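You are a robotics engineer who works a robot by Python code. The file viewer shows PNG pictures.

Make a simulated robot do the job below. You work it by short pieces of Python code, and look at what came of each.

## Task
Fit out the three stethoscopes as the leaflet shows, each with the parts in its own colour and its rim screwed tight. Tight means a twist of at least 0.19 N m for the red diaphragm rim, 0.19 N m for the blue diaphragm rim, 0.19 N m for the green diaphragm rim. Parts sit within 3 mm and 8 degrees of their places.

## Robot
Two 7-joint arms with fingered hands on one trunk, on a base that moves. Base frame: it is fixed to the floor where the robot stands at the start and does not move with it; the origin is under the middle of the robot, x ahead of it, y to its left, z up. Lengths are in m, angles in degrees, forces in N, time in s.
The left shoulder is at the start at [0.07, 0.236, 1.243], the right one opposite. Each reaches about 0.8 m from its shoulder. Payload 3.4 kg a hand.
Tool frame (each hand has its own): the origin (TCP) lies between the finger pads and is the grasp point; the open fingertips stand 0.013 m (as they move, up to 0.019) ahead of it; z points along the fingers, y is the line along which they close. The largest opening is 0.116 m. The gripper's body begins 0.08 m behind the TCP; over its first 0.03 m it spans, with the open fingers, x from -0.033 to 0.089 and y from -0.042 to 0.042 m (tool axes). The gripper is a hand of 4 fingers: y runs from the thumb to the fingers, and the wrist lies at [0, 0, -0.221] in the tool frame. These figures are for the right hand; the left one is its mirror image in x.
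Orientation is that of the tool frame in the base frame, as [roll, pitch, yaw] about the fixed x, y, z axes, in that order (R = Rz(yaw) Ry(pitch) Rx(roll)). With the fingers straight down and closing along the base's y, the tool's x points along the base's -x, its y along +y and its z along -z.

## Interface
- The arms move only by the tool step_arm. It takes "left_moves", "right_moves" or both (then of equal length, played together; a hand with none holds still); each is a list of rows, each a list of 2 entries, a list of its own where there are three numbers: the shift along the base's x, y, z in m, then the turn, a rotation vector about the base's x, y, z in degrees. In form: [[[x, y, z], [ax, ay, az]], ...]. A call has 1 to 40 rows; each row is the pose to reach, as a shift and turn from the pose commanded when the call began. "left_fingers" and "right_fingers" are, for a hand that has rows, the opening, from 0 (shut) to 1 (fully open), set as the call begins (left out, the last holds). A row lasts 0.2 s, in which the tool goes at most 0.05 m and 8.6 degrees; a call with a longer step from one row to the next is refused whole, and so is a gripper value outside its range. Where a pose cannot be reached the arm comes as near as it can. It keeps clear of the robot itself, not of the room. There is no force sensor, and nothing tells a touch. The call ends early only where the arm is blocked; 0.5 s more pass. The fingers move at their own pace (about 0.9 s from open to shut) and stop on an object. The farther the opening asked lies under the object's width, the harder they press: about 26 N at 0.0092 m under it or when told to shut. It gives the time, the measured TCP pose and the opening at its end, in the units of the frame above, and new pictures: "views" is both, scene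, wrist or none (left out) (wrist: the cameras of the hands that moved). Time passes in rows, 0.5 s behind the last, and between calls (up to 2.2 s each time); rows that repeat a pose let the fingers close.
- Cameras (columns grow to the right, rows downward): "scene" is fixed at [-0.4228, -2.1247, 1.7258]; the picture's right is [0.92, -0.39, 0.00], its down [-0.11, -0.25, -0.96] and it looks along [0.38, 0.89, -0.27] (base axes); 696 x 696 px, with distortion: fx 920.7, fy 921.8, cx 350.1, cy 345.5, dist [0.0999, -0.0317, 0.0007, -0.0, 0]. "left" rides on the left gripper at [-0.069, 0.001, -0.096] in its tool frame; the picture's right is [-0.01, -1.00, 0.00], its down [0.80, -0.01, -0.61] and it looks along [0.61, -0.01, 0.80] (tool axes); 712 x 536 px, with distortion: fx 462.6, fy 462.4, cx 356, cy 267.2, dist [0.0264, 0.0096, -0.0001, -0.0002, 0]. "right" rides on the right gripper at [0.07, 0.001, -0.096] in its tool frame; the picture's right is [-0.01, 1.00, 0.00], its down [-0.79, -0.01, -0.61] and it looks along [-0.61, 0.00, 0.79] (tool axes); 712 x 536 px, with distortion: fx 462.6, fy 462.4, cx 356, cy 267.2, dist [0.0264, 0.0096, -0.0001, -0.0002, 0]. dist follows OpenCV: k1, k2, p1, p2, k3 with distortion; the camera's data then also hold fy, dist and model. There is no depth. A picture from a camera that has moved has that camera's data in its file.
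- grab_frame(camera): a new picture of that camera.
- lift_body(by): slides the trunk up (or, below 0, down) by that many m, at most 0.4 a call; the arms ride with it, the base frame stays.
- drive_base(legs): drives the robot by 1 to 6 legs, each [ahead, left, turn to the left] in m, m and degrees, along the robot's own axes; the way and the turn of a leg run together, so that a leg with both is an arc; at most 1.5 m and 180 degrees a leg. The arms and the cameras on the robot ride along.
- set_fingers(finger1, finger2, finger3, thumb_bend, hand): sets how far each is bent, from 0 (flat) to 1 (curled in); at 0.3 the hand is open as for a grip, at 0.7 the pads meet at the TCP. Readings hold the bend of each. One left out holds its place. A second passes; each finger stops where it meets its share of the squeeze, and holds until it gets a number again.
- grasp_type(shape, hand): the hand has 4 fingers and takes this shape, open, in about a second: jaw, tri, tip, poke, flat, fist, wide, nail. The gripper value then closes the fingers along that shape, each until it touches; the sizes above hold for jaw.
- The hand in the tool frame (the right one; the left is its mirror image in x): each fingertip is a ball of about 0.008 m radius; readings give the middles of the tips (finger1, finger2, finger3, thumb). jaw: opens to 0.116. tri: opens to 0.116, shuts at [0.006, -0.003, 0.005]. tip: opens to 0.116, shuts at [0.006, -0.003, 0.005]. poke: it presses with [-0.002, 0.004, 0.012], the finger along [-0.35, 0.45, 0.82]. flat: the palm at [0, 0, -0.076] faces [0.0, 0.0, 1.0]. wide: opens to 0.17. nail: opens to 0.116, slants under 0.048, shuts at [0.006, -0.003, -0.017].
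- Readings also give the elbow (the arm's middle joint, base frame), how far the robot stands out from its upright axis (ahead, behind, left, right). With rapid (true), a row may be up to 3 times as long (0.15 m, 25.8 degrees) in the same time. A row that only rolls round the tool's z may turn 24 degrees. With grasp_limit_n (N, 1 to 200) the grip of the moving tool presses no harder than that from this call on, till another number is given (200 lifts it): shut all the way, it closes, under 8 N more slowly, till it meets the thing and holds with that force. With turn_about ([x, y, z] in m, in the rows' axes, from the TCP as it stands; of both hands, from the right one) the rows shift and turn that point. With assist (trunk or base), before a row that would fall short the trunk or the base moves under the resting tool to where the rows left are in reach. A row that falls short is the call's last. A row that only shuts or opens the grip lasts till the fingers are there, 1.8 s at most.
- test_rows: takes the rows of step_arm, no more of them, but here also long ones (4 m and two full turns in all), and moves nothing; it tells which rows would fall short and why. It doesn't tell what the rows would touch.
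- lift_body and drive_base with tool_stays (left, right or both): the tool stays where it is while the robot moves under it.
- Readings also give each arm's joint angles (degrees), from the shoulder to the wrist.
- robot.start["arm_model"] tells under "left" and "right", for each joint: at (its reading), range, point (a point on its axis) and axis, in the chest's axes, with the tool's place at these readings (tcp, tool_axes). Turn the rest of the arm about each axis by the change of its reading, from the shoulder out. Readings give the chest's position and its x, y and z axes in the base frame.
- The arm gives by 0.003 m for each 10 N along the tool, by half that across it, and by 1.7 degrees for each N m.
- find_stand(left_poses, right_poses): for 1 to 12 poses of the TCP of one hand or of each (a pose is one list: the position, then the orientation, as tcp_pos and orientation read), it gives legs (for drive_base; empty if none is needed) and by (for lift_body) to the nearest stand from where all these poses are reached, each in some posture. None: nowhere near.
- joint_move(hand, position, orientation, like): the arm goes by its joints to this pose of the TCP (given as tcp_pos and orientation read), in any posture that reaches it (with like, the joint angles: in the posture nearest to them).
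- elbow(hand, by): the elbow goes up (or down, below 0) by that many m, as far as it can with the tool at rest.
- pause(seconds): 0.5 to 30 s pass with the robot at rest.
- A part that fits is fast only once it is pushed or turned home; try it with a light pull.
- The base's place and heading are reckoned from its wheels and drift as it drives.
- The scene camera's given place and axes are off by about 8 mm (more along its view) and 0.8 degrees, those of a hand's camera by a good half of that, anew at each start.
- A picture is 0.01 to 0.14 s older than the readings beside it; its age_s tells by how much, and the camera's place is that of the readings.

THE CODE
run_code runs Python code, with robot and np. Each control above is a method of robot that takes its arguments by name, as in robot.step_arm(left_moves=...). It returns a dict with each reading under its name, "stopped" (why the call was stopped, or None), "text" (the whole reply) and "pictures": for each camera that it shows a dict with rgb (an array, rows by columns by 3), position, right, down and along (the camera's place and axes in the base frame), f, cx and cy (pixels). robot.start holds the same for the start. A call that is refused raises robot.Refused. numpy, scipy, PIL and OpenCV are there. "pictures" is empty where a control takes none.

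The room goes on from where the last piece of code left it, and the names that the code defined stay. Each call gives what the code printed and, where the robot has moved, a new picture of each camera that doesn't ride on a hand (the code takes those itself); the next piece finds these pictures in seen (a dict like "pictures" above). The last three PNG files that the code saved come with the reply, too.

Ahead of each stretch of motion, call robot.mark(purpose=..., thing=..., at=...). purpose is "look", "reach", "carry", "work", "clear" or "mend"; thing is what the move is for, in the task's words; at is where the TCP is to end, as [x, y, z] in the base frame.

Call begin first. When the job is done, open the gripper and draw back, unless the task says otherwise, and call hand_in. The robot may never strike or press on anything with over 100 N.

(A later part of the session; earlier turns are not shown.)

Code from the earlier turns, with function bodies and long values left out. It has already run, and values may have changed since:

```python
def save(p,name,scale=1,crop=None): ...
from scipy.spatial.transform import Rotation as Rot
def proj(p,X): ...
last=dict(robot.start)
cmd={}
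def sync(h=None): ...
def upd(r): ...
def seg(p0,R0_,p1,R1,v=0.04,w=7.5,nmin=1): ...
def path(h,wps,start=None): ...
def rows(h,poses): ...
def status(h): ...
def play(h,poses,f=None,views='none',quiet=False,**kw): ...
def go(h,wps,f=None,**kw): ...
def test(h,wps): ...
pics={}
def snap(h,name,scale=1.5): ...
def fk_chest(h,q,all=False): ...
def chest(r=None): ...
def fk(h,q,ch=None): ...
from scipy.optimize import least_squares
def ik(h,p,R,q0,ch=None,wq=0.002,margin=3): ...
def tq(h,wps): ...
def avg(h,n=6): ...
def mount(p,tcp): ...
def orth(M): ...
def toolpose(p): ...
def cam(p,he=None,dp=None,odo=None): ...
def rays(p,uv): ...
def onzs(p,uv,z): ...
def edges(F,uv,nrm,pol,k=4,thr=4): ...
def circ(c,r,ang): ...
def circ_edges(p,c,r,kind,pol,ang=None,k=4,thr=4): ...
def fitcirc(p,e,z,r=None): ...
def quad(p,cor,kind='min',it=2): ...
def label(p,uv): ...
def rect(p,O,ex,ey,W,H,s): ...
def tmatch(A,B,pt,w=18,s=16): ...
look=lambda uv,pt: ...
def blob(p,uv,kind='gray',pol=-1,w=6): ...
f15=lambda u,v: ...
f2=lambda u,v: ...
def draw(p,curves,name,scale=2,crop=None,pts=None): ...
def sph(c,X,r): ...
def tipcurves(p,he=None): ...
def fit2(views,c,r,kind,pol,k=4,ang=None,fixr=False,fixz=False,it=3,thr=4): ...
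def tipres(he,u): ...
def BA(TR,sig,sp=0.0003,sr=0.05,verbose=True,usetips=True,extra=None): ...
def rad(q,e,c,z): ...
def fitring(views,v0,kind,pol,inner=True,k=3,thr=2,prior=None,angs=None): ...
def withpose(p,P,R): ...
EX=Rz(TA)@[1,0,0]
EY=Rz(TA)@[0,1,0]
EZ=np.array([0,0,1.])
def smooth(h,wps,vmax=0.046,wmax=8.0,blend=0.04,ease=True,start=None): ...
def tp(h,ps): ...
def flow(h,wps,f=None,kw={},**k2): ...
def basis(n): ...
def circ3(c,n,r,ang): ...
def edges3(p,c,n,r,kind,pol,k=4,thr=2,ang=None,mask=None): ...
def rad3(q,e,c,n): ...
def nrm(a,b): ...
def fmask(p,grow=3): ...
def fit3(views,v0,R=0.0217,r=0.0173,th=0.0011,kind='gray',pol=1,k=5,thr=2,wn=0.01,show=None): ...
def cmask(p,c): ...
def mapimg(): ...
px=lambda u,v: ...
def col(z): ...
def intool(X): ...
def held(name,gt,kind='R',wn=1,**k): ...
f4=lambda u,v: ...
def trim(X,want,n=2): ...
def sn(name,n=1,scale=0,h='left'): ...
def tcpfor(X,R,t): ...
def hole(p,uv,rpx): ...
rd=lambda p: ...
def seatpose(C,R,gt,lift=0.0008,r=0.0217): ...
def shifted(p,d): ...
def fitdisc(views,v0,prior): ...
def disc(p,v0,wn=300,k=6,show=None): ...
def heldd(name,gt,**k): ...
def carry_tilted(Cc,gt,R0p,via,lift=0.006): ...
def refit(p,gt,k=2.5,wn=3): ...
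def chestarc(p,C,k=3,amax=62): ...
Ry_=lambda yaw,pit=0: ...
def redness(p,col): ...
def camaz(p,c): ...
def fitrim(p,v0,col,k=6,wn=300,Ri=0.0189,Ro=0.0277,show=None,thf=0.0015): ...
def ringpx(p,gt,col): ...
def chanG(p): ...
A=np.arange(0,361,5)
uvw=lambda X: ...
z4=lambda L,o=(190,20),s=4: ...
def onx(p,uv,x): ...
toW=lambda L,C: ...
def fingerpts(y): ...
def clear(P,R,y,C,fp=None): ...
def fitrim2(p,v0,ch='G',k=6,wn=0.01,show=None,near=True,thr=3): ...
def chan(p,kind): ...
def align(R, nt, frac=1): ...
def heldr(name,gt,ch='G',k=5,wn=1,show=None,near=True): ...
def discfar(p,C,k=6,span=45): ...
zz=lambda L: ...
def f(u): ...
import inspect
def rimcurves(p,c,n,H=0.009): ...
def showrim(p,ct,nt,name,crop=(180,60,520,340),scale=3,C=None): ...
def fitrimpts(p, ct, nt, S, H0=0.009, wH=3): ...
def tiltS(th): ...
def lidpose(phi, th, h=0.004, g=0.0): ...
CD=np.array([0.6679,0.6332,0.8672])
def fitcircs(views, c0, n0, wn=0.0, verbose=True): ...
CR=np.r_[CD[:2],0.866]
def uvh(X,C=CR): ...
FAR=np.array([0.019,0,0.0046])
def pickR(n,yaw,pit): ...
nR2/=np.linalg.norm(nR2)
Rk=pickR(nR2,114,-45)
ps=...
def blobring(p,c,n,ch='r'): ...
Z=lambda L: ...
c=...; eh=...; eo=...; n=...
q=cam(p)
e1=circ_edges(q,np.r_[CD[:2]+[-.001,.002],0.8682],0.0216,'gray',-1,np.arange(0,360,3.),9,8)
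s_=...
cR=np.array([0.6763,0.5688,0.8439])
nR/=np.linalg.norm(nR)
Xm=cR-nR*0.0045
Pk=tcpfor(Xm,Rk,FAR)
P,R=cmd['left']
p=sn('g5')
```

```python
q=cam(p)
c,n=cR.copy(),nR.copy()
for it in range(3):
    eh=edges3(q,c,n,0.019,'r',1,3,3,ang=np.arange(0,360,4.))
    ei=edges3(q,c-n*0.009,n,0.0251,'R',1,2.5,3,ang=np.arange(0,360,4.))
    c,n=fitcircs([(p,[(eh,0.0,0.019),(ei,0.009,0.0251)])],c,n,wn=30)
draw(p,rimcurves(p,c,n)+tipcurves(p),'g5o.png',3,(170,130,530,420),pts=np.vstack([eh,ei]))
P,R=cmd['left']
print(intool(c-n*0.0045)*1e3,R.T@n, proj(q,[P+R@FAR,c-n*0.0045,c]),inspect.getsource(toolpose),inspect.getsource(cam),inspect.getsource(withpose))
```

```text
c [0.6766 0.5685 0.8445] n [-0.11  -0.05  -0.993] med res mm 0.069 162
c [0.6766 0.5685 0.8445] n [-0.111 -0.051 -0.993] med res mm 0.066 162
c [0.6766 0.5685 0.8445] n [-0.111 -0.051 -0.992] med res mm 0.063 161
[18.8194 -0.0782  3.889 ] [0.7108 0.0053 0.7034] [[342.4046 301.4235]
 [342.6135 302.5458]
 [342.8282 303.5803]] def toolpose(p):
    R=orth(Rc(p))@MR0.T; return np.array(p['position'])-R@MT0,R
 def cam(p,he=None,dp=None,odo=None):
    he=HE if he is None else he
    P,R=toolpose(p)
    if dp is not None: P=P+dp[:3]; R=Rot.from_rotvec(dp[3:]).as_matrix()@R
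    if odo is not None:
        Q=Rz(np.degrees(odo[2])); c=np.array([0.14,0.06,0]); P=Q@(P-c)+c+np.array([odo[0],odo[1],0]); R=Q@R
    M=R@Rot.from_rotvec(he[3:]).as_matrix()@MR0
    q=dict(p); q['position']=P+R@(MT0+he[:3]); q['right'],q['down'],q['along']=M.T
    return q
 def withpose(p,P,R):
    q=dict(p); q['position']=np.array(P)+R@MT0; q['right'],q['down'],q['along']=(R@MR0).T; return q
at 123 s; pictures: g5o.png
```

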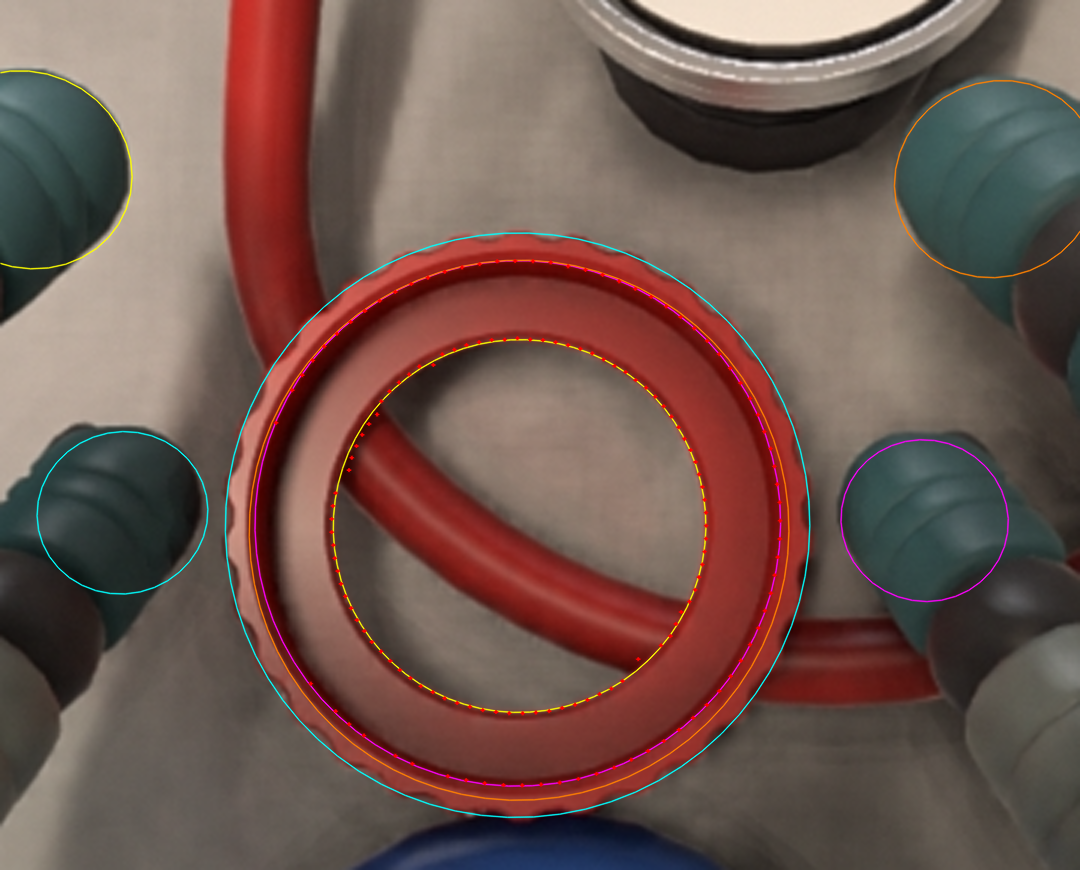

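```python
RF=Ry_(114,0);DF=-RF[:,0].copy()
CD=np.array([0.6677,0.6343,0.8680]);LIP=0.8693
def flippose(psi,h=0.004,g=0.0,R=None,pin=FAR):
    R=RF if R is None else R
    a=np.radians(psi);w=np.clip((psi-80)/25,0,1);rr=0.0279*(1-w)+0.0251*w
    hh=h+np.sin(a)*(rr-0.0251)*np.clip((psi-45)/35,0,1)*0.7
    E=np.r_[CD[:2],LIP-hh]-DF*(0.0241+g)
    X=E+rr*(-np.cos(a)*DF+np.sin(a)*EZ)-0.0045*(np.sin(a)*DF+np.cos(a)*EZ)
    return X-R@pin,R
for psi in (45,60,75,90,105,120,135,150,165,175): print(psi,uvh(flippose(psi)[0]+RF@FAR),np.round(clear(*flippose(psi),0.028,CR)[:2].min(0),1))
P,R=cmd['left']
X0=P+R@FAR;X1=flippose(45,g=0.005)[0]+RF@FAR
rv=Rot.from_matrix(RF@R.T).as_rotvec();ps=[]
for t,tz,tl in zip([0.04,0.18,0.34,0.5,0.66,0.82,0.95,1,1],[.2,.5,.75,.9,1,1,1,1,1],[0,0.02,.1,.25,.45,.68,.88,1,1]):
    Rr=Rot.from_rotvec(rv*t).as_matrix()@R;X=X0+(X1-X0)*[tl,tl,tz];ps.append((X-Rr@FAR,Rr))
print(tp('left',ps),min(clear(a,b,0.03,CR).min() for a,b in ps[1:]))
r=play('left',[(P,R)]*2,0.44,grasp_limit_n=2)
print(last['left_fingertips'])
r=play('left',ps)
p=sn('g6',scale=1.5);print(p['tips'])
```

```text
45 [ 19.1 -41.8  51.8] [17.9 41.9  4.8]
60 [ 17.  -37.2  56.5] [19.8 46.6  9. ]
75 [ 14.4 -31.5  59.5] [20.9 49.6 11.9]
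90 [ 11.6 -25.   60.9] [21.3 51.  13.7]
105 [  8.9 -18.9  60.7] [21.3 50.8 14.4]
120 [  6.2 -13.   59.3] [21.1 49.4 14.9]
135 [ 3.8 -7.6 56.2] [20.4 46.3 15. ]
150 [ 1.8 -3.1 51.7] [15.9 41.8 15.2]
165 [ 0.4  0.2 46.1] [10.7 36.2 15.6]
175 [-0.3  1.6 42. ] [ 7.  32.1 16.1]
every row is in reach 6.442598738916388
left t=124.2 pos [0.6702 0.5783 0.8658] rpy [170.2, 45.8, -66.0] err mm [-3.2 -0.1  0.7] deg [ 0.03  0.17 -0.22] w 0.0522 q [39.2, 57.0, -46.0, 43.3, -142.7, 100.8, 30.6] elb [0.4828, 0.4179, 1.1258] stopped None
[[-0.0191, 0.033, 0.0045], [0.0198, 0.034, 0.0044], [0.0187, -0.0348, 0.0046], [-0.0192, -0.0336, 0.0043]]
left t=126.7 pos [0.6829 0.6058 0.8873] rpy [-179.6, 0.4, -58.6] err mm [-1.9 -0.3  0.9] deg [ 0.55 -0.13  0.2 ] w 0.0518 q [8.4, 88.5, -34.9, 56.7, -76.3, 66.8, 16.7] elb [0.4113, 0.5033, 1.2246] stopped None
[[-0.0184  0.0338  0.0041]
 [ 0.0194  0.034   0.005 ]
 [ 0.0186 -0.0337  0.0041]
 [-0.0192 -0.0336  0.0043]]
at 127 s; pictures: scene, g6.png
```

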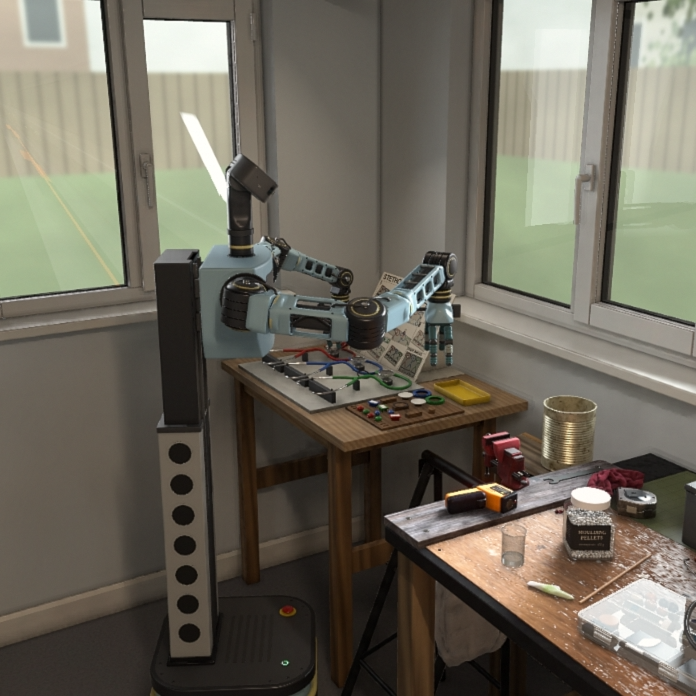

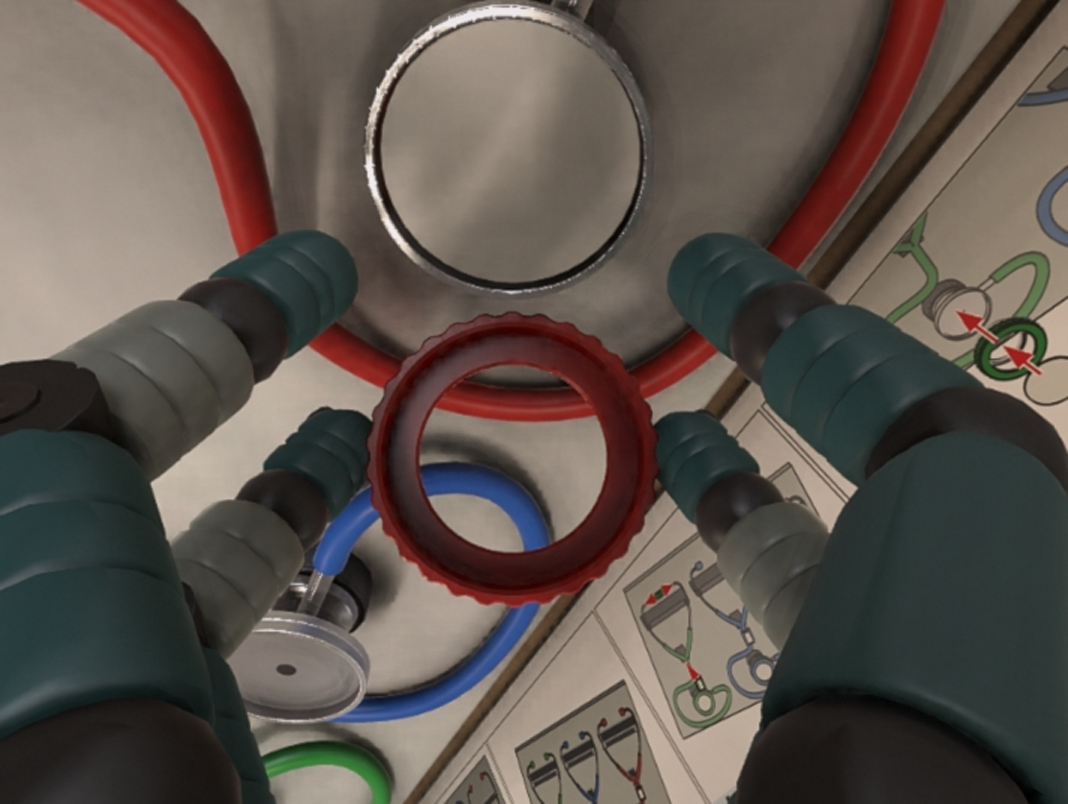

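```python
def fitunder(p,c,n,k=3,wn=5,it=3,verbose=False):
    q=cam(p);m=fmask(p)
    for i in range(it):
        eh=edges3(q,c,n,0.019,'r',1,k,3,ang=np.arange(0,360,4.),mask=m)
        ei=edges3(q,c-n*0.009,n,0.0251,'R',1,2.5,2,ang=np.arange(0,360,4.),mask=m)
        eo=edges3(q,c-n*0.009,n,0.0279,'r',-1,k,3,ang=np.arange(0,360,2.),mask=m)
        c,n=fitcircs([(p,[(eh,0.0,0.019),(ei,0.009,0.0251),(eo[::2],0.009,0.0279)])],c,n,wn=wn,verbose=(i==it-1));k=max(2.5,k*.7)
    return c,n,np.vstack([eh,ei,eo[::2]])
def fitdisctop(p,C,r=0.0218,k=6):
    q=cam(p);c=np.array(C,float);m=fmask(p)
    for it in range(3):
        e1=edges3(q,c,EZ,r,'gray',-1,k,8,ang=np.arange(0,360,3.),mask=m)
        s=least_squares(lambda u:(rad(q,e1,u[:2],u[2])-r)*1000,c,loss='cauchy',f_scale=.15,x_scale=1e-3);c=s.x;k=2.5
    return c,np.median(np.abs(s.fun)),len(e1)
P,R=cmd['left'];nt=np.array([0.68,0,0.73]);ct=FAR+nt*0.0045
c,n,E_=fitunder(p,P+R@ct,R@nt,k=5)
dd=fitdisctop(p,CD);print(dd,(dd[0]-CD)@R*1e3)
print('mid',intool(c-n*0.0045)*1e3,R.T@n,np.degrees(np.arccos(-n[2])))
draw(p,rimcurves(p,c,n)+[proj(cam(p),circ3(dd[0],EZ,0.0218,A)),proj(cam(p),circ3(dd[0]+[0,0,0.0013],EZ,0.0241,A))]+tipcurves(p),'g6o.png',2.5,(170,0,530,420),pts=E_)
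```

```text
c [0.6961 0.587  0.8797] n [ 0.348 -0.61  -0.712] med res mm 0.162 234
(array([0.6673, 0.634 , 0.8676]), np.float64(0.02117527717046888), 120) [0.033  0.4636 0.3662]
mid [19.0178  0.1553  3.5779] [0.7019 0.0186 0.712 ] 44.6014825045056
at 127 s; pictures: g6o.png
```

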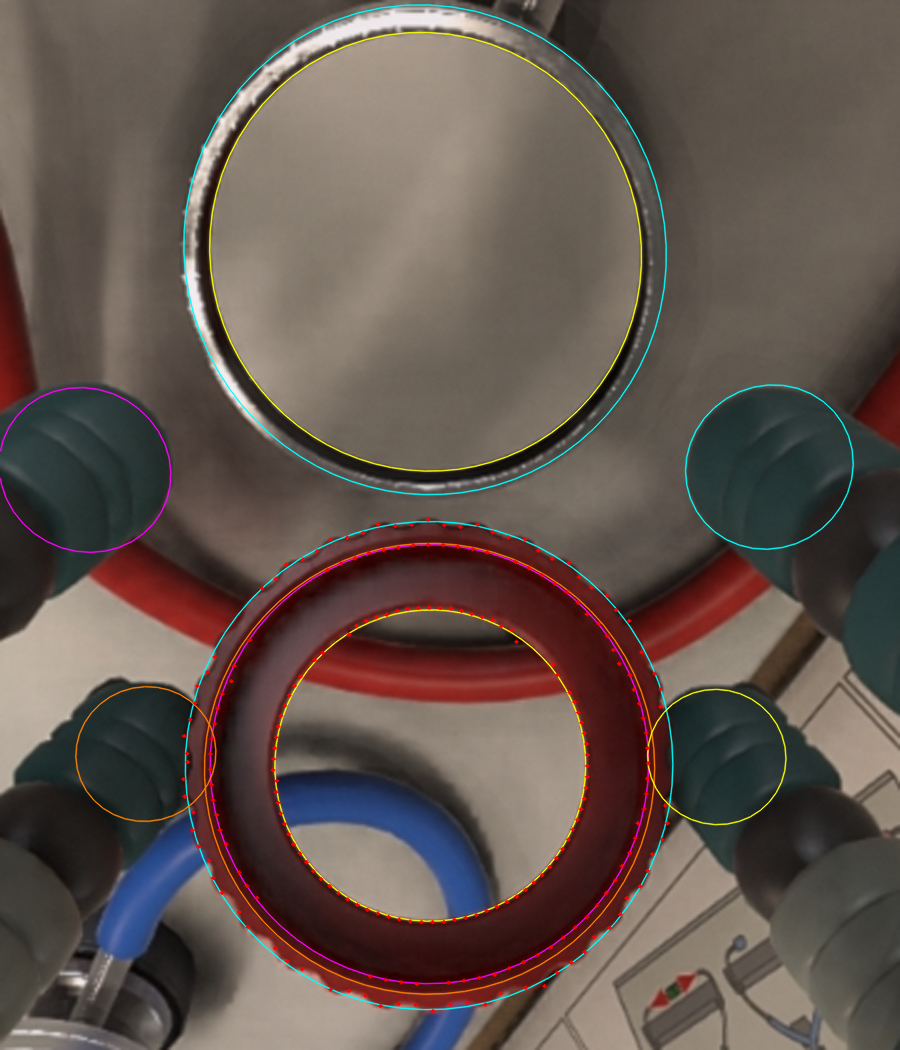

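```python
CD=np.array([0.6674,0.6341,0.8676]);LIP=0.8689
ps=[flippose(a,h=0.0045) for a in (47,60,75,90,105,120,133,140,140)]
r=play('left',ps)
p=sn('g7',scale=1.5);print(p['tips'])
```

```text
left t=129.3 pos [0.6586 0.6435 0.8898] rpy [-179.7, 0.4, -58.6] err mm [-3.  -0.2  1.2] deg [ 0.5  -0.05  0.2 ] w 0.0511 q [4.4, 91.7, -39.2, 52.5, -66.0, 63.9, 8.4] elb [0.408, 0.5064, 1.2354] stopped None
[[-0.0184  0.0338  0.0041]
 [ 0.0195  0.0327  0.0031]
 [ 0.019  -0.0337  0.0039]
 [-0.0192 -0.0336  0.0043]]
at 129 s; pictures: scene, g7.png
```

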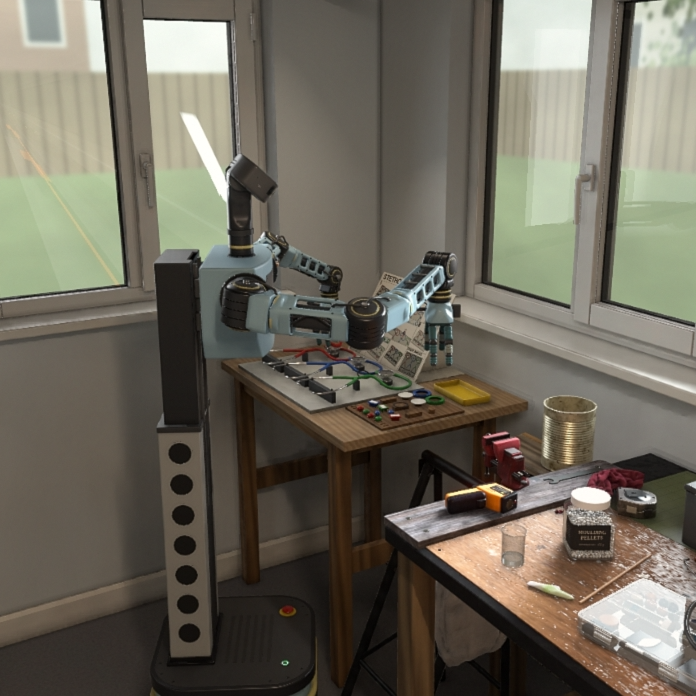

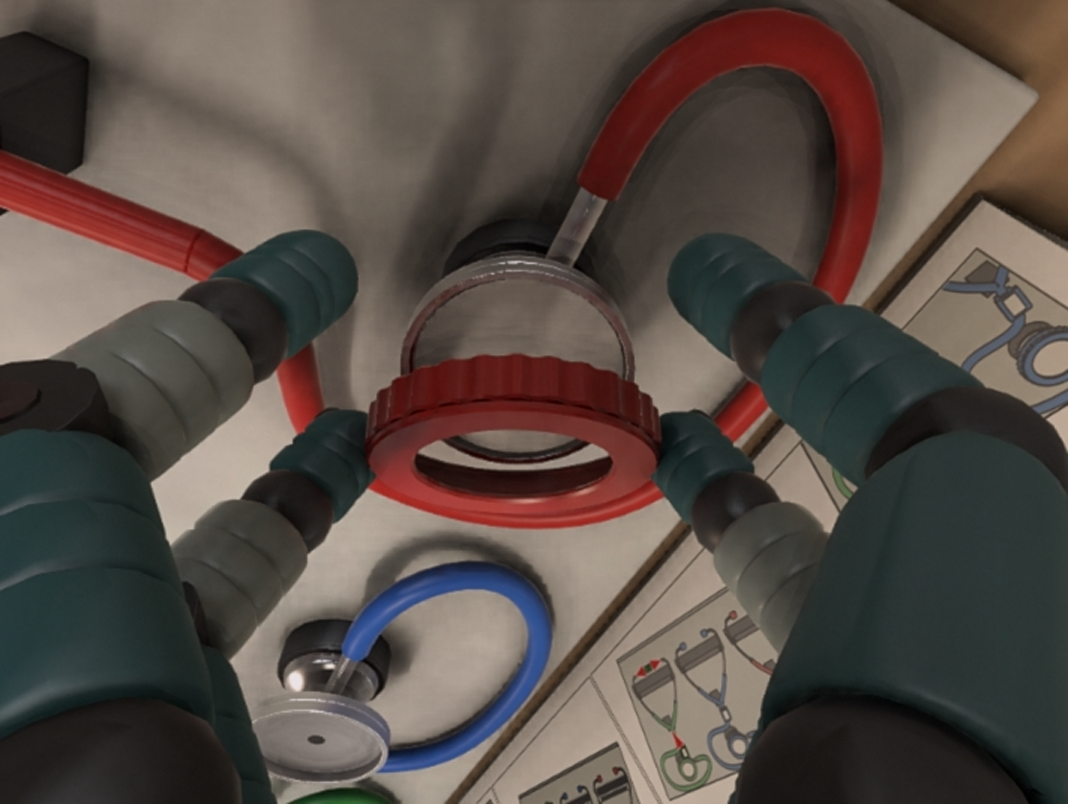

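```python
save(p,'g7z.png',4,(220,150,470,370))
P,R=cmd['left'];a=np.radians(32);nt=np.array([np.sin(a),0,-np.cos(a)]);ct=FAR+nt*0.0045
draw(p,rimcurves(p,P+R@ct,R@nt)+[proj(cam(p),circ3(CD,EZ,0.0218,A))]+tipcurves(p),'g7o.png',4,(220,150,470,370))
```

```text
at 129 s; pictures: g7z.png, g7o.png
```

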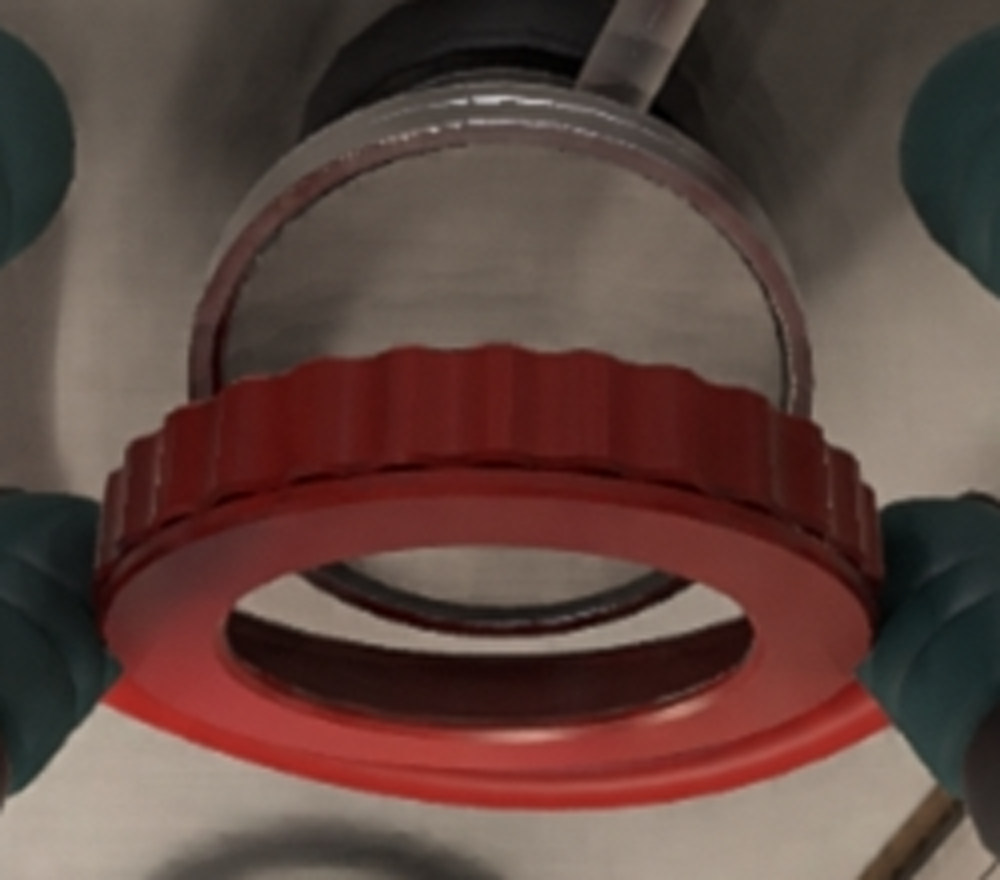

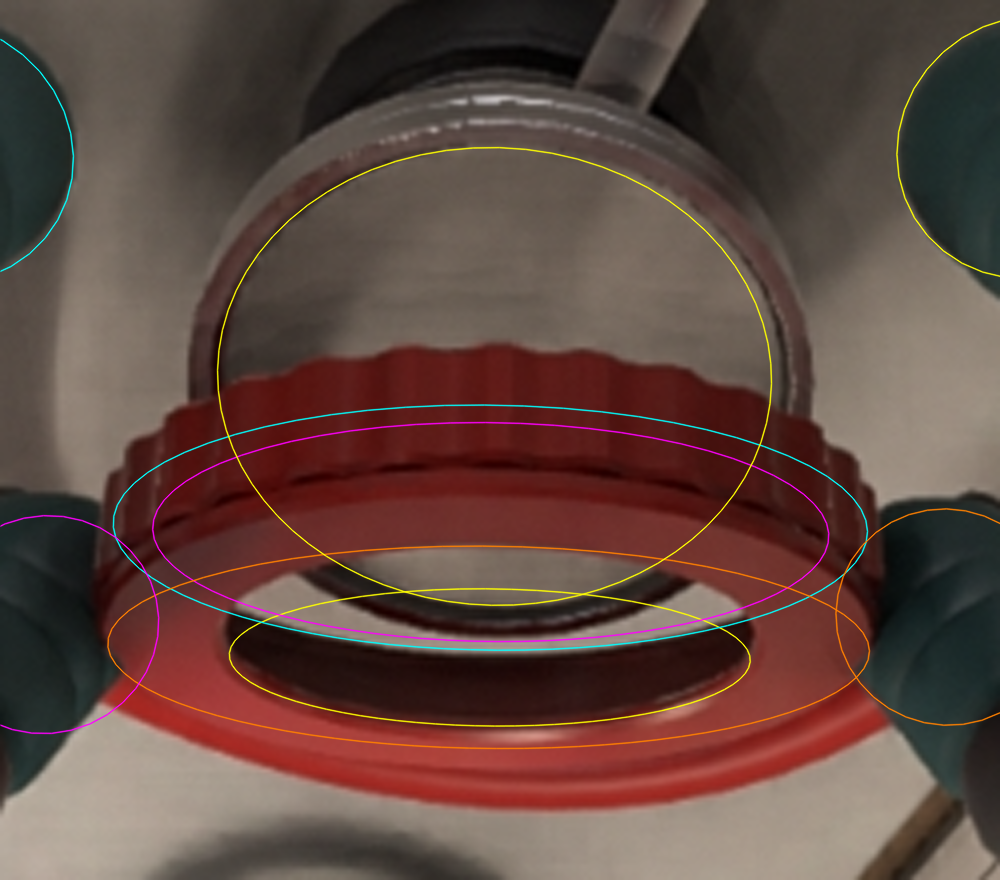

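```python
Z=lambda L:z4(L,(220,150),4)
S=[(Z([(480,545),(350,558),(620,560),(260,590),(720,595),(224,632),(754,635),(490,730),(330,712),(650,712)]),0.0,0.019),
   (Z([(480,345),(330,360),(650,362),(180,408),(810,422),(108,478),(874,490)]),0.009,0.0282),
   (Z([(490,655),(350,642),(630,643),(260,618),(720,622)]),0.009,0.0251)]
c,n=fitcircs([(p,S)],P+R@ct,R@nt)
print('mid',intool(c-n*0.0045)*1e3,R.T@n,np.degrees(np.arccos(n[2])))
dn=-(EZ-n*n[2]);dn/=np.linalg.norm(dn)
E=c-n*0.009+dn*0.0251;print('E rel chest',(E-np.r_[CD[:2],LIP])@R*1e3)
q=cam(p);pp=onzs(q,Z([(500,608),(400,597),(600,598),(225,350),(778,360)]),CD[2]);print((pp-CD)@R*1e3)
draw(p,rimcurves(p,c,n)+[proj(cam(p),circ3(CD,EZ,0.0218,A))]+tipcurves(p),'g7o.png',4,(220,150,470,370))
```

```text
c [0.6713 0.6277 0.8891] n [ 0.241 -0.386  0.891] med res mm 0.097 24
mid [16.6601  0.0242  3.5352] [ 0.4545 -0.0061 -0.8907] 27.03535145041004
E rel chest [25.7349 -0.2472 -0.7287]
[[ 22.1614  -0.309    0.    ]
 [ 20.9702   8.2667   0.    ]
 [ 20.961   -8.9062   0.    ]
 [ -4.2134  20.8774   0.    ]
 [ -3.6264 -22.1182   0.    ]]
at 129 s; pictures: g7o.png
```

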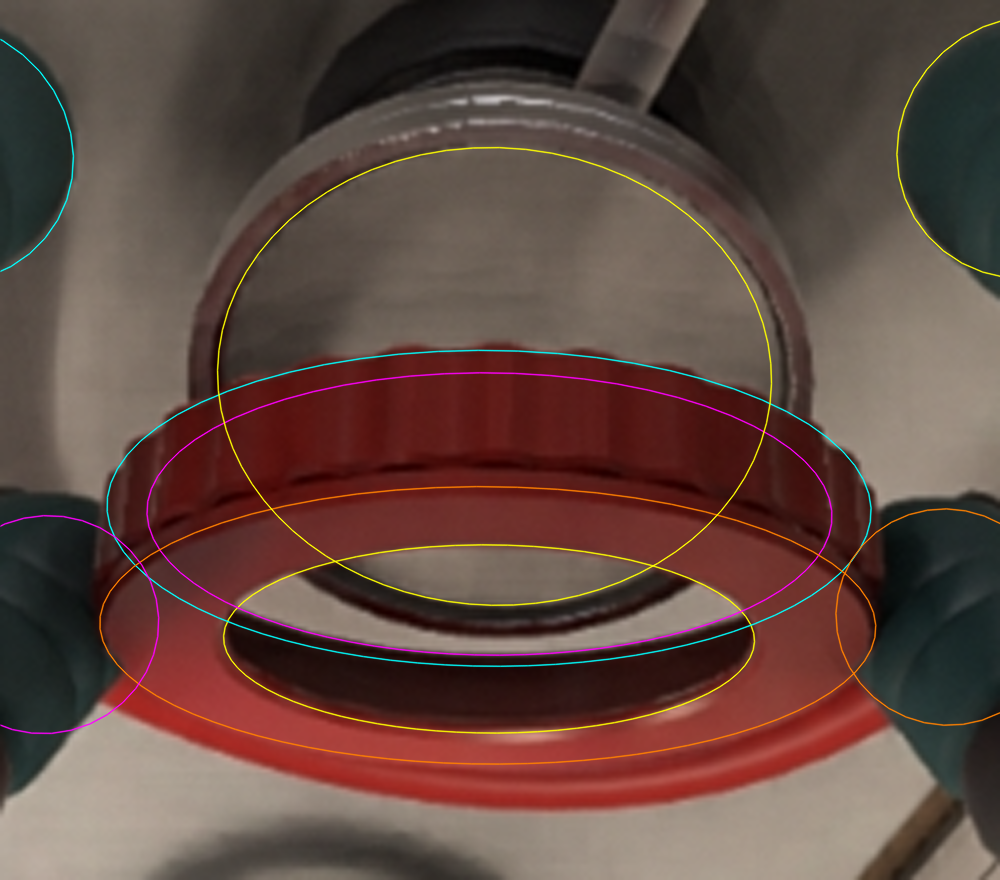

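```python
mid=np.array([0.0163,0,0.004])
ps=[(np.r_[CD[:2],LIP]+R@np.array([x,-0.0002,-z])*1-R@mid,R) for x,z in[(0.004,0.011),(0.0023,0.006),(0.0009,0.002),(0.0004,-0.0008),(0.0004,-0.0008)]]
r=play('left',ps)
p=sn('g8',scale=1.5);print(p['tips'])
save(p,'g8z.png',4,(220,150,470,400))
```

```text
left t=130.9 pos [0.6574 0.6482 0.8729] rpy [-179.9, 0.2, -58.7] err mm [-1.9  0.4  0.8] deg [0.22 0.02 0.1 ] w 0.0513 q [5.4, 87.9, -38.1, 48.6, -68.9, 64.3, 6.8] elb [0.4089, 0.5051, 1.2188] stopped None
[[-0.0184  0.0338  0.0041]
 [ 0.0195  0.0327  0.0031]
 [ 0.0192 -0.033   0.004 ]
 [-0.0192 -0.0336  0.0043]]
at 131 s; pictures: scene, g8.png, g8z.png
```

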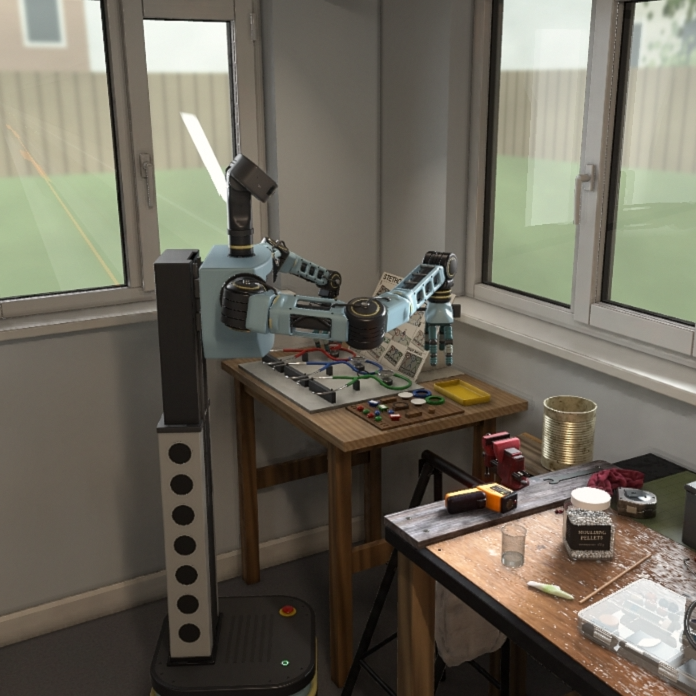

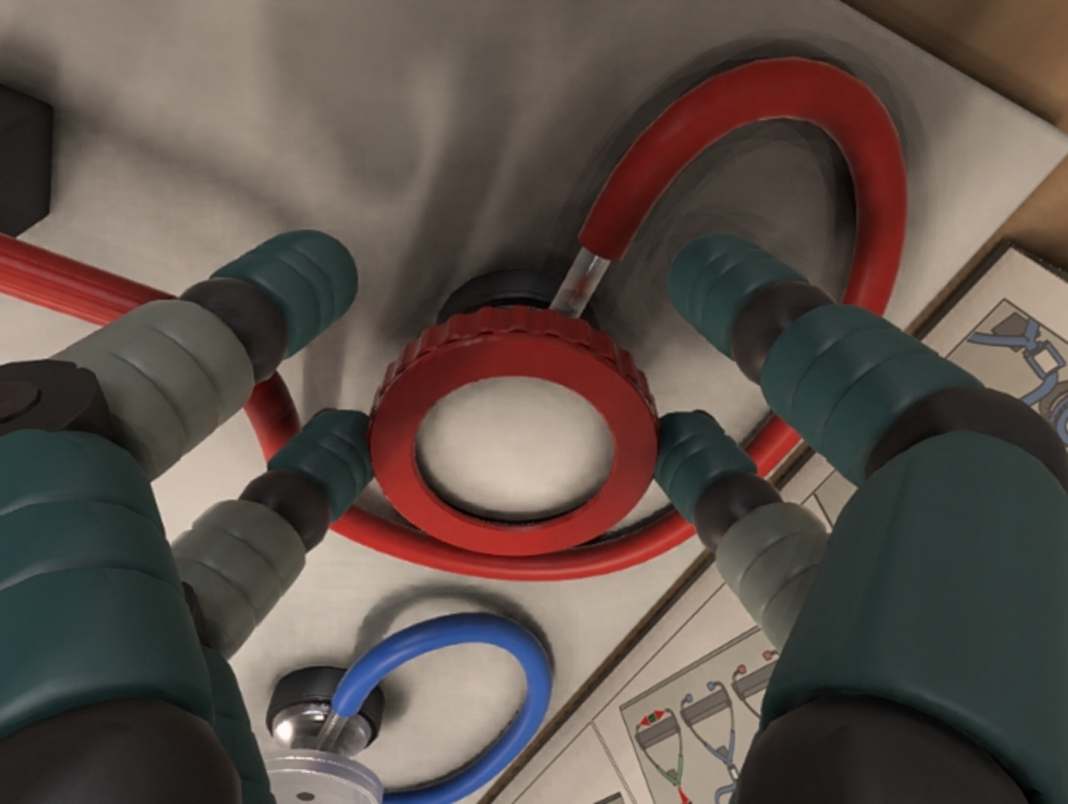

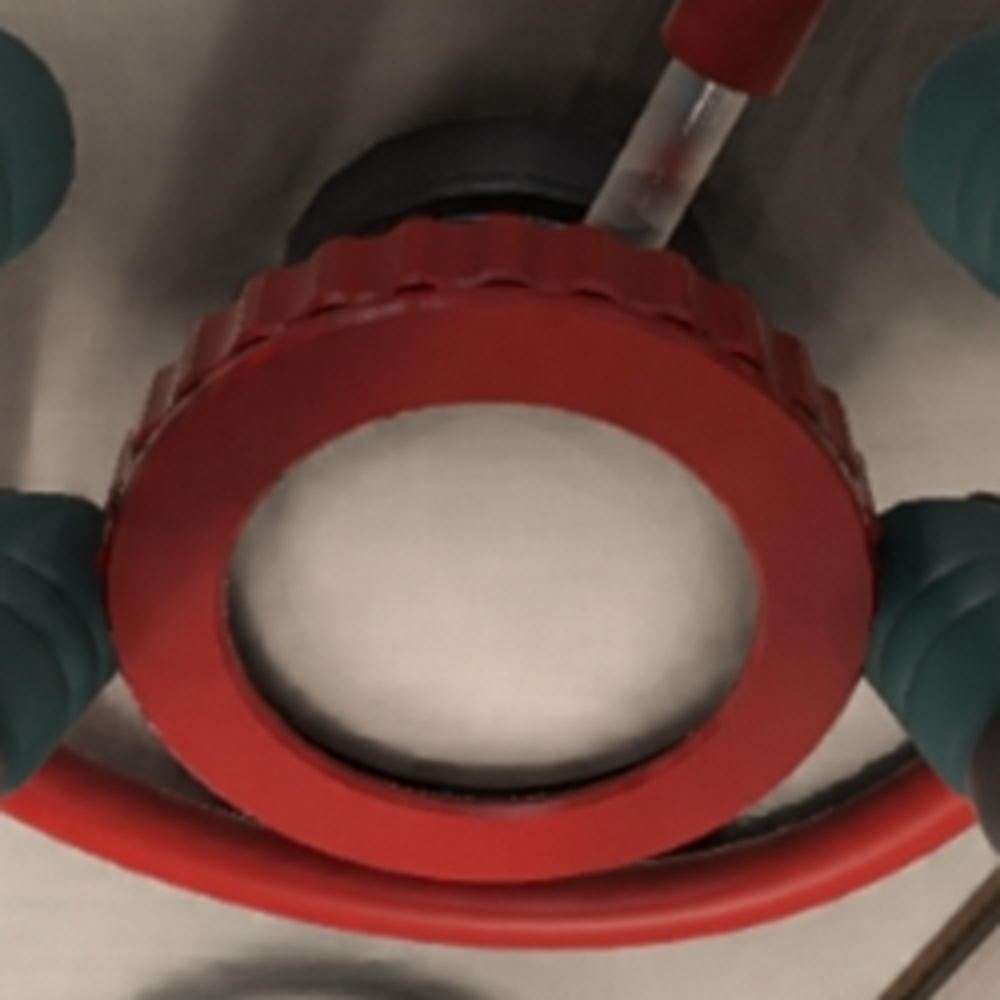

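```python
def fittop(p,c,n,k=5,wn=0.5,show=None,ro=0.0272):
    q=cam(p);m=fmask(p)
    for i in range(4):
        a,b=basis(n);d=q['position']-c;az=np.degrees(np.arctan2(d@b,d@a))
        en=edges3(q,c,n,0.019,'G',-1,k,4,ang=az+np.arange(-85,86,3.),mask=m)
        eo=edges3(q,c,n,ro,'G',1,k,3,ang=az+180+np.arange(-70,71,3.),mask=m)
        eb=edges3(q,c-n*0.009,n,0.0279,'r',-1,k,3,ang=az+np.arange(-45,46,2.),mask=m)
        c,n=fitcircs([(p,[(en,0,0.019),(eo,0,ro),(eb[::2],0.009,0.0279)])],c,n,wn=wn,verbose=i==3);k=max(2.5,k*.7)
    if show:
        uv=proj(q,c)[0].astype(int);draw(p,rimcurves(p,c,n)+tipcurves(p),show,3,(max(0,uv[0]-170),max(0,uv[1]-140),uv[0]+170,uv[1]+130),pts=np.vstack([en,eo,eb]))
    return c,n
S=[(Z([(495,402),(350,427),(640,430),(228,590),(760,600),(500,815),(330,770),(660,770)]),0.0,0.019),
   (Z([(480,215),(330,237),(670,250),(205,320),(800,335)]),0.009,0.0282)]
c,n=fitcircs([(p,S)],np.r_[CD[:2],LIP+0.003],EZ)
print('top rel chest',(c-np.r_[CD[:2],LIP])@R*1e3,R.T@n,intool(c)*1e3)
c,n=fittop(p,c,n,k=3,show='g8o.png')
print('top rel chest',(c-np.r_[CD[:2],LIP])@R*1e3,R.T@n,intool(c)*1e3)
```

```text
c [0.6681 0.634  0.8723] n [-0.019  0.041  0.999] med res mm 0.064 15
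top rel chest [ 0.4484 -0.5617 -3.3984] [-0.0444 -0.0052 -0.999 ] [16.3484 -0.3617 -0.1984]
c [0.6676 0.6341 0.8731] n [0.    0.054 0.999] med res mm 0.111 115
top rel chest [ 0.093  -0.2354 -4.2055] [-0.0459 -0.0282 -0.9985] [15.993  -0.0354 -1.0055]
at 131 s; pictures: g8o.png
```

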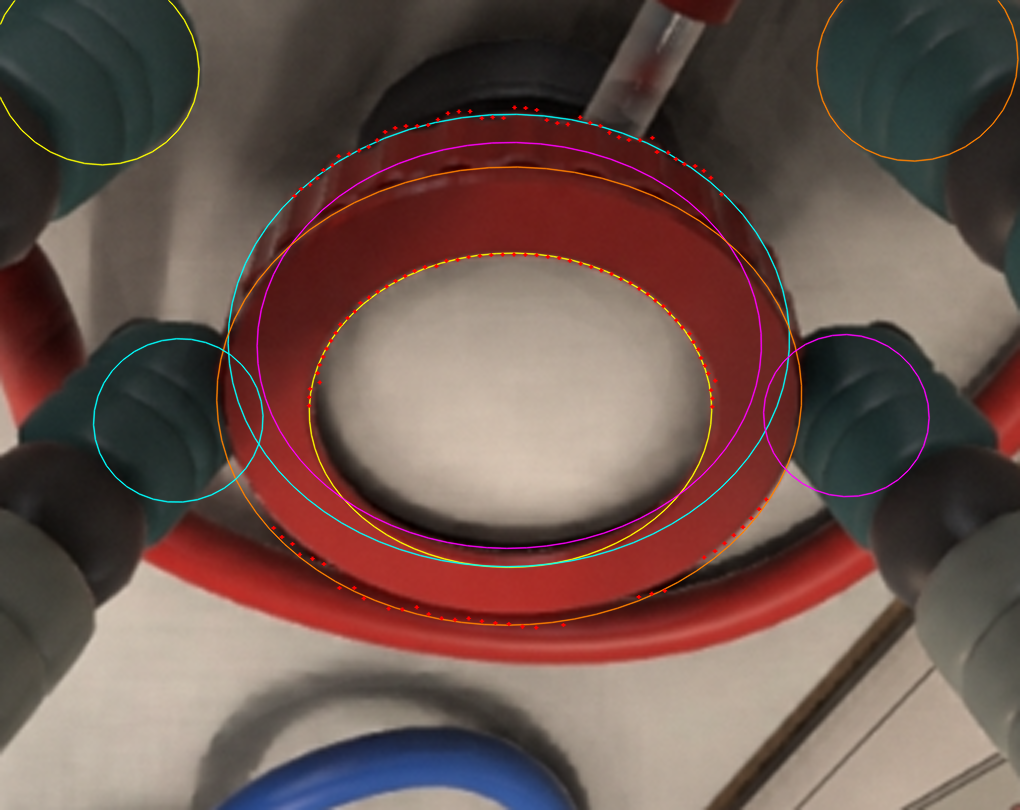

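```python
P,R=cmd['left']
Pg=np.r_[CD[:2],LIP-0.001+0.0046]
print(np.round(clear(Pg,R,0.038,CR),1).tolist(), min(clear(Pg,Ry_(y_),0.029,CR)[:,0].min() for y_ in range(0,180,5)), min(clear(Pg+[0,0,0.009],Ry_(y_),0.036,CR)[:,0].min() for y_ in range(0,180,5)))
robot.mark(purpose='reach',thing='red diaphragm rim',at=Pg.round(4).tolist())
r=play('left',[(P,R),(P,R),((P+Pg)/2,R),(Pg,R),(Pg,R)],0.51)
p=sn('g9',scale=1.5);print(p['tips'])
c,n=fittop(p,np.r_[CD[:2],LIP+0.003],EZ,k=5,show='g9o.png')
print('top rel chest',(c-np.r_[CD[:2],LIP])@R*1e3,R.T@n,intool(c)*1e3)
```

```text
[[16.2, 28.0, 10.8], [0.2, 28.0, 10.7], [29.9, 28.0, 9.9], [5.5, 28.0, 9.8]] -1.1967601583083525 2.835213894106978
left t=132.5 pos [0.6637 0.6341 0.8722] rpy [-179.9, 0.3, -58.7] err mm [-3.7  0.  -0.3] deg [0.31 0.07 0.1 ] w 0.0585 q [6.8, 87.5, -37.5, 51.0, -71.8, 64.7, 10.1] elb [0.4133, 0.5056, 1.2152] stopped None
[[-0.0193  0.0376  0.0035]
 [ 0.0197  0.0371  0.0049]
 [ 0.0191 -0.0371  0.0042]
 [-0.0191 -0.0385  0.0052]]
c [0.6675 0.6341 0.8737] n [-0.012  0.     1.   ] med res mm 0.069 112
top rel chest [ 0.0546 -0.0715 -4.7666] [-0.0067  0.0103 -0.9999] [ 0.0546 -0.0715 -1.1666]
at 132 s; pictures: scene, g9.png, g9o.png
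```

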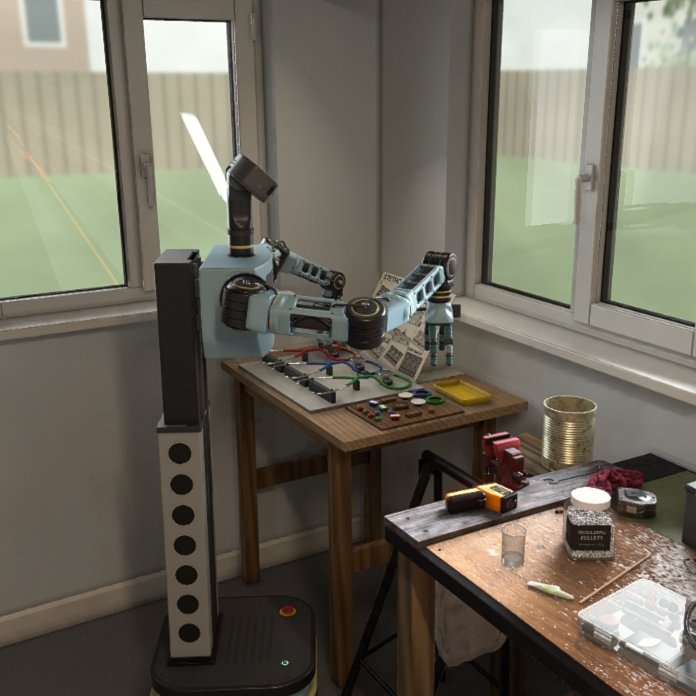

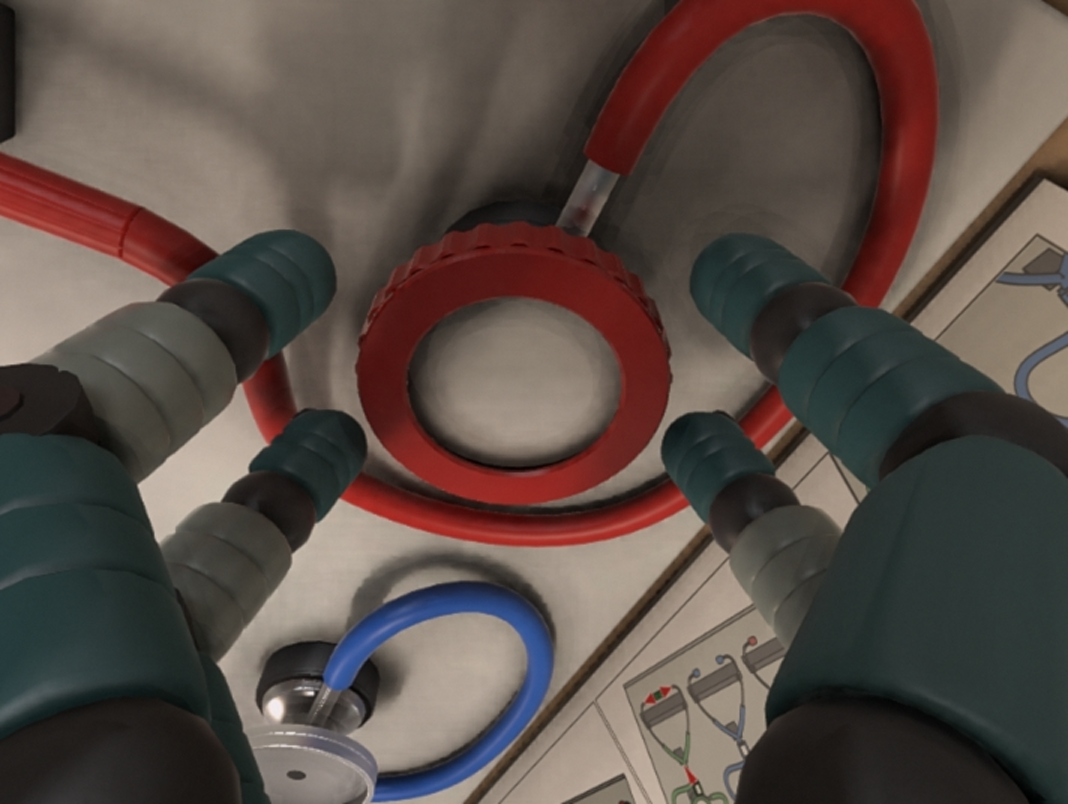

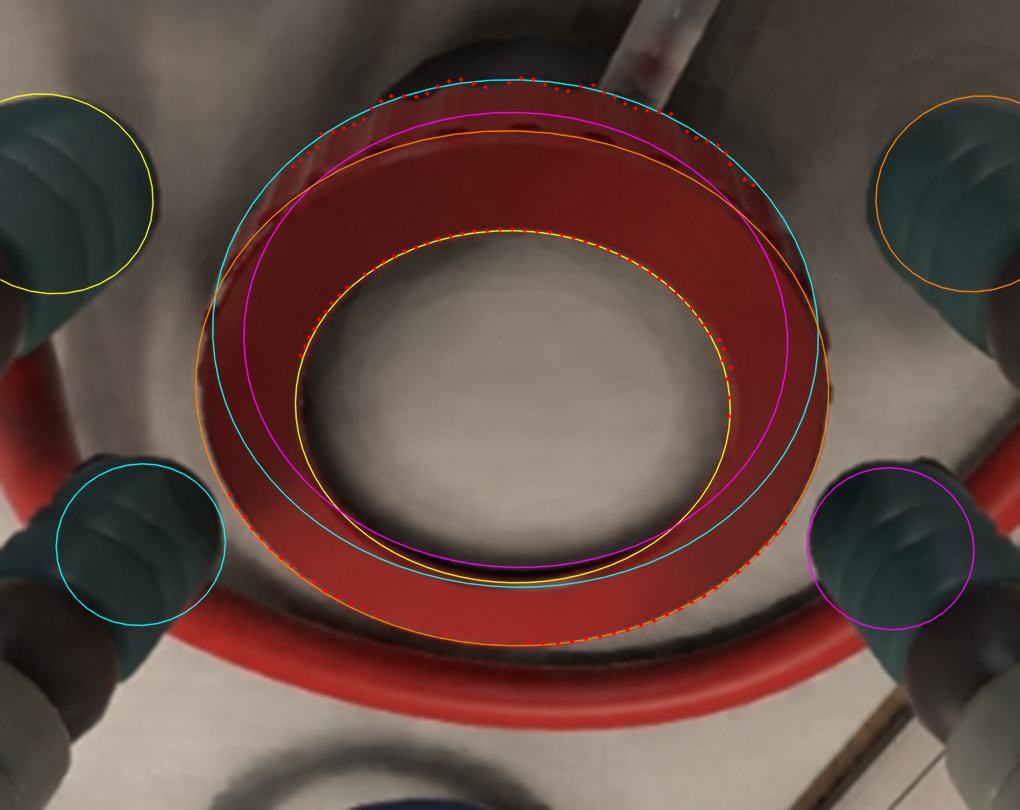

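```python
Pg=np.r_[CD[:2],LIP+0.0003+0.0046]
r=play('left',[(Pg,RF)]*3,0.31,grasp_limit_n=7)
p=sn('h0');print(p['tips'])
robot.mark(purpose='work',thing='red diaphragm rim',at=Pg.round(4).tolist())
yaw=114
ps=[(Pg-[0,0,0.0008],RF)]+[(Pg-[0,0,0.0008],Ry_(y_)) for y_ in (102,79,56,33,10,-13,-36,-54)]
print(tp('left',ps))
r=play('left',ps)
p=sn('h1');print(p['tips'])
save(np.hstack([pics['h0']['rgb'][120:400,180:520],p['rgb'][120:400,180:520]]),'h1z.png',2.2)
c,n=fittop(p,np.r_[CD[:2],LIP+0.003],EZ,k=5)
print('top rel chest',(c-np.r_[CD[:2],LIP])*1e3,intool(c)*1e3)
```

```text
left t=133.7 pos [0.6649 0.6333 0.8718] rpy [-179.9, 0.2, -58.7] err mm [-2.5 -0.8 -2. ] deg [0.22 0.02 0.1 ] w 0.0419 q [6.7, 87.6, -37.5, 51.2, -71.7, 64.7, 10.1] elb [0.4098, 0.5048, 1.2178] stopped None
[[-0.0186  0.0277  0.0039]
 [ 0.0194  0.0282  0.0039]
 [ 0.0192 -0.0294  0.0039]
 [-0.0181 -0.0291  0.0042]]
every row is in reach
left t=136.2 pos [0.6659 0.6338 0.8721] rpy [-179.7, -0.2, 133.3] err mm [-1.5 -0.3 -0.9] deg [-0.06  0.36  0.1 ] w 0.0424 q [5.2, 87.0, -34.8, 50.4, -72.4, 65.7, -158.4] elb [0.4103, 0.5049, 1.2132] stopped None
[[-0.0186  0.0277  0.0039]
 [ 0.0194  0.0282  0.0039]
 [ 0.0197 -0.0285  0.0044]
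 [-0.0181 -0.0291  0.0042]]
c [0.6678 0.633  0.8739] n [-0.008  0.001  1.   ] med res mm 0.076 123
top rel chest [ 0.3628 -1.1012  5.0062] [-1.0511 -0.4894 -0.9062]
at 136 s; pictures: scene, h1z.png
```

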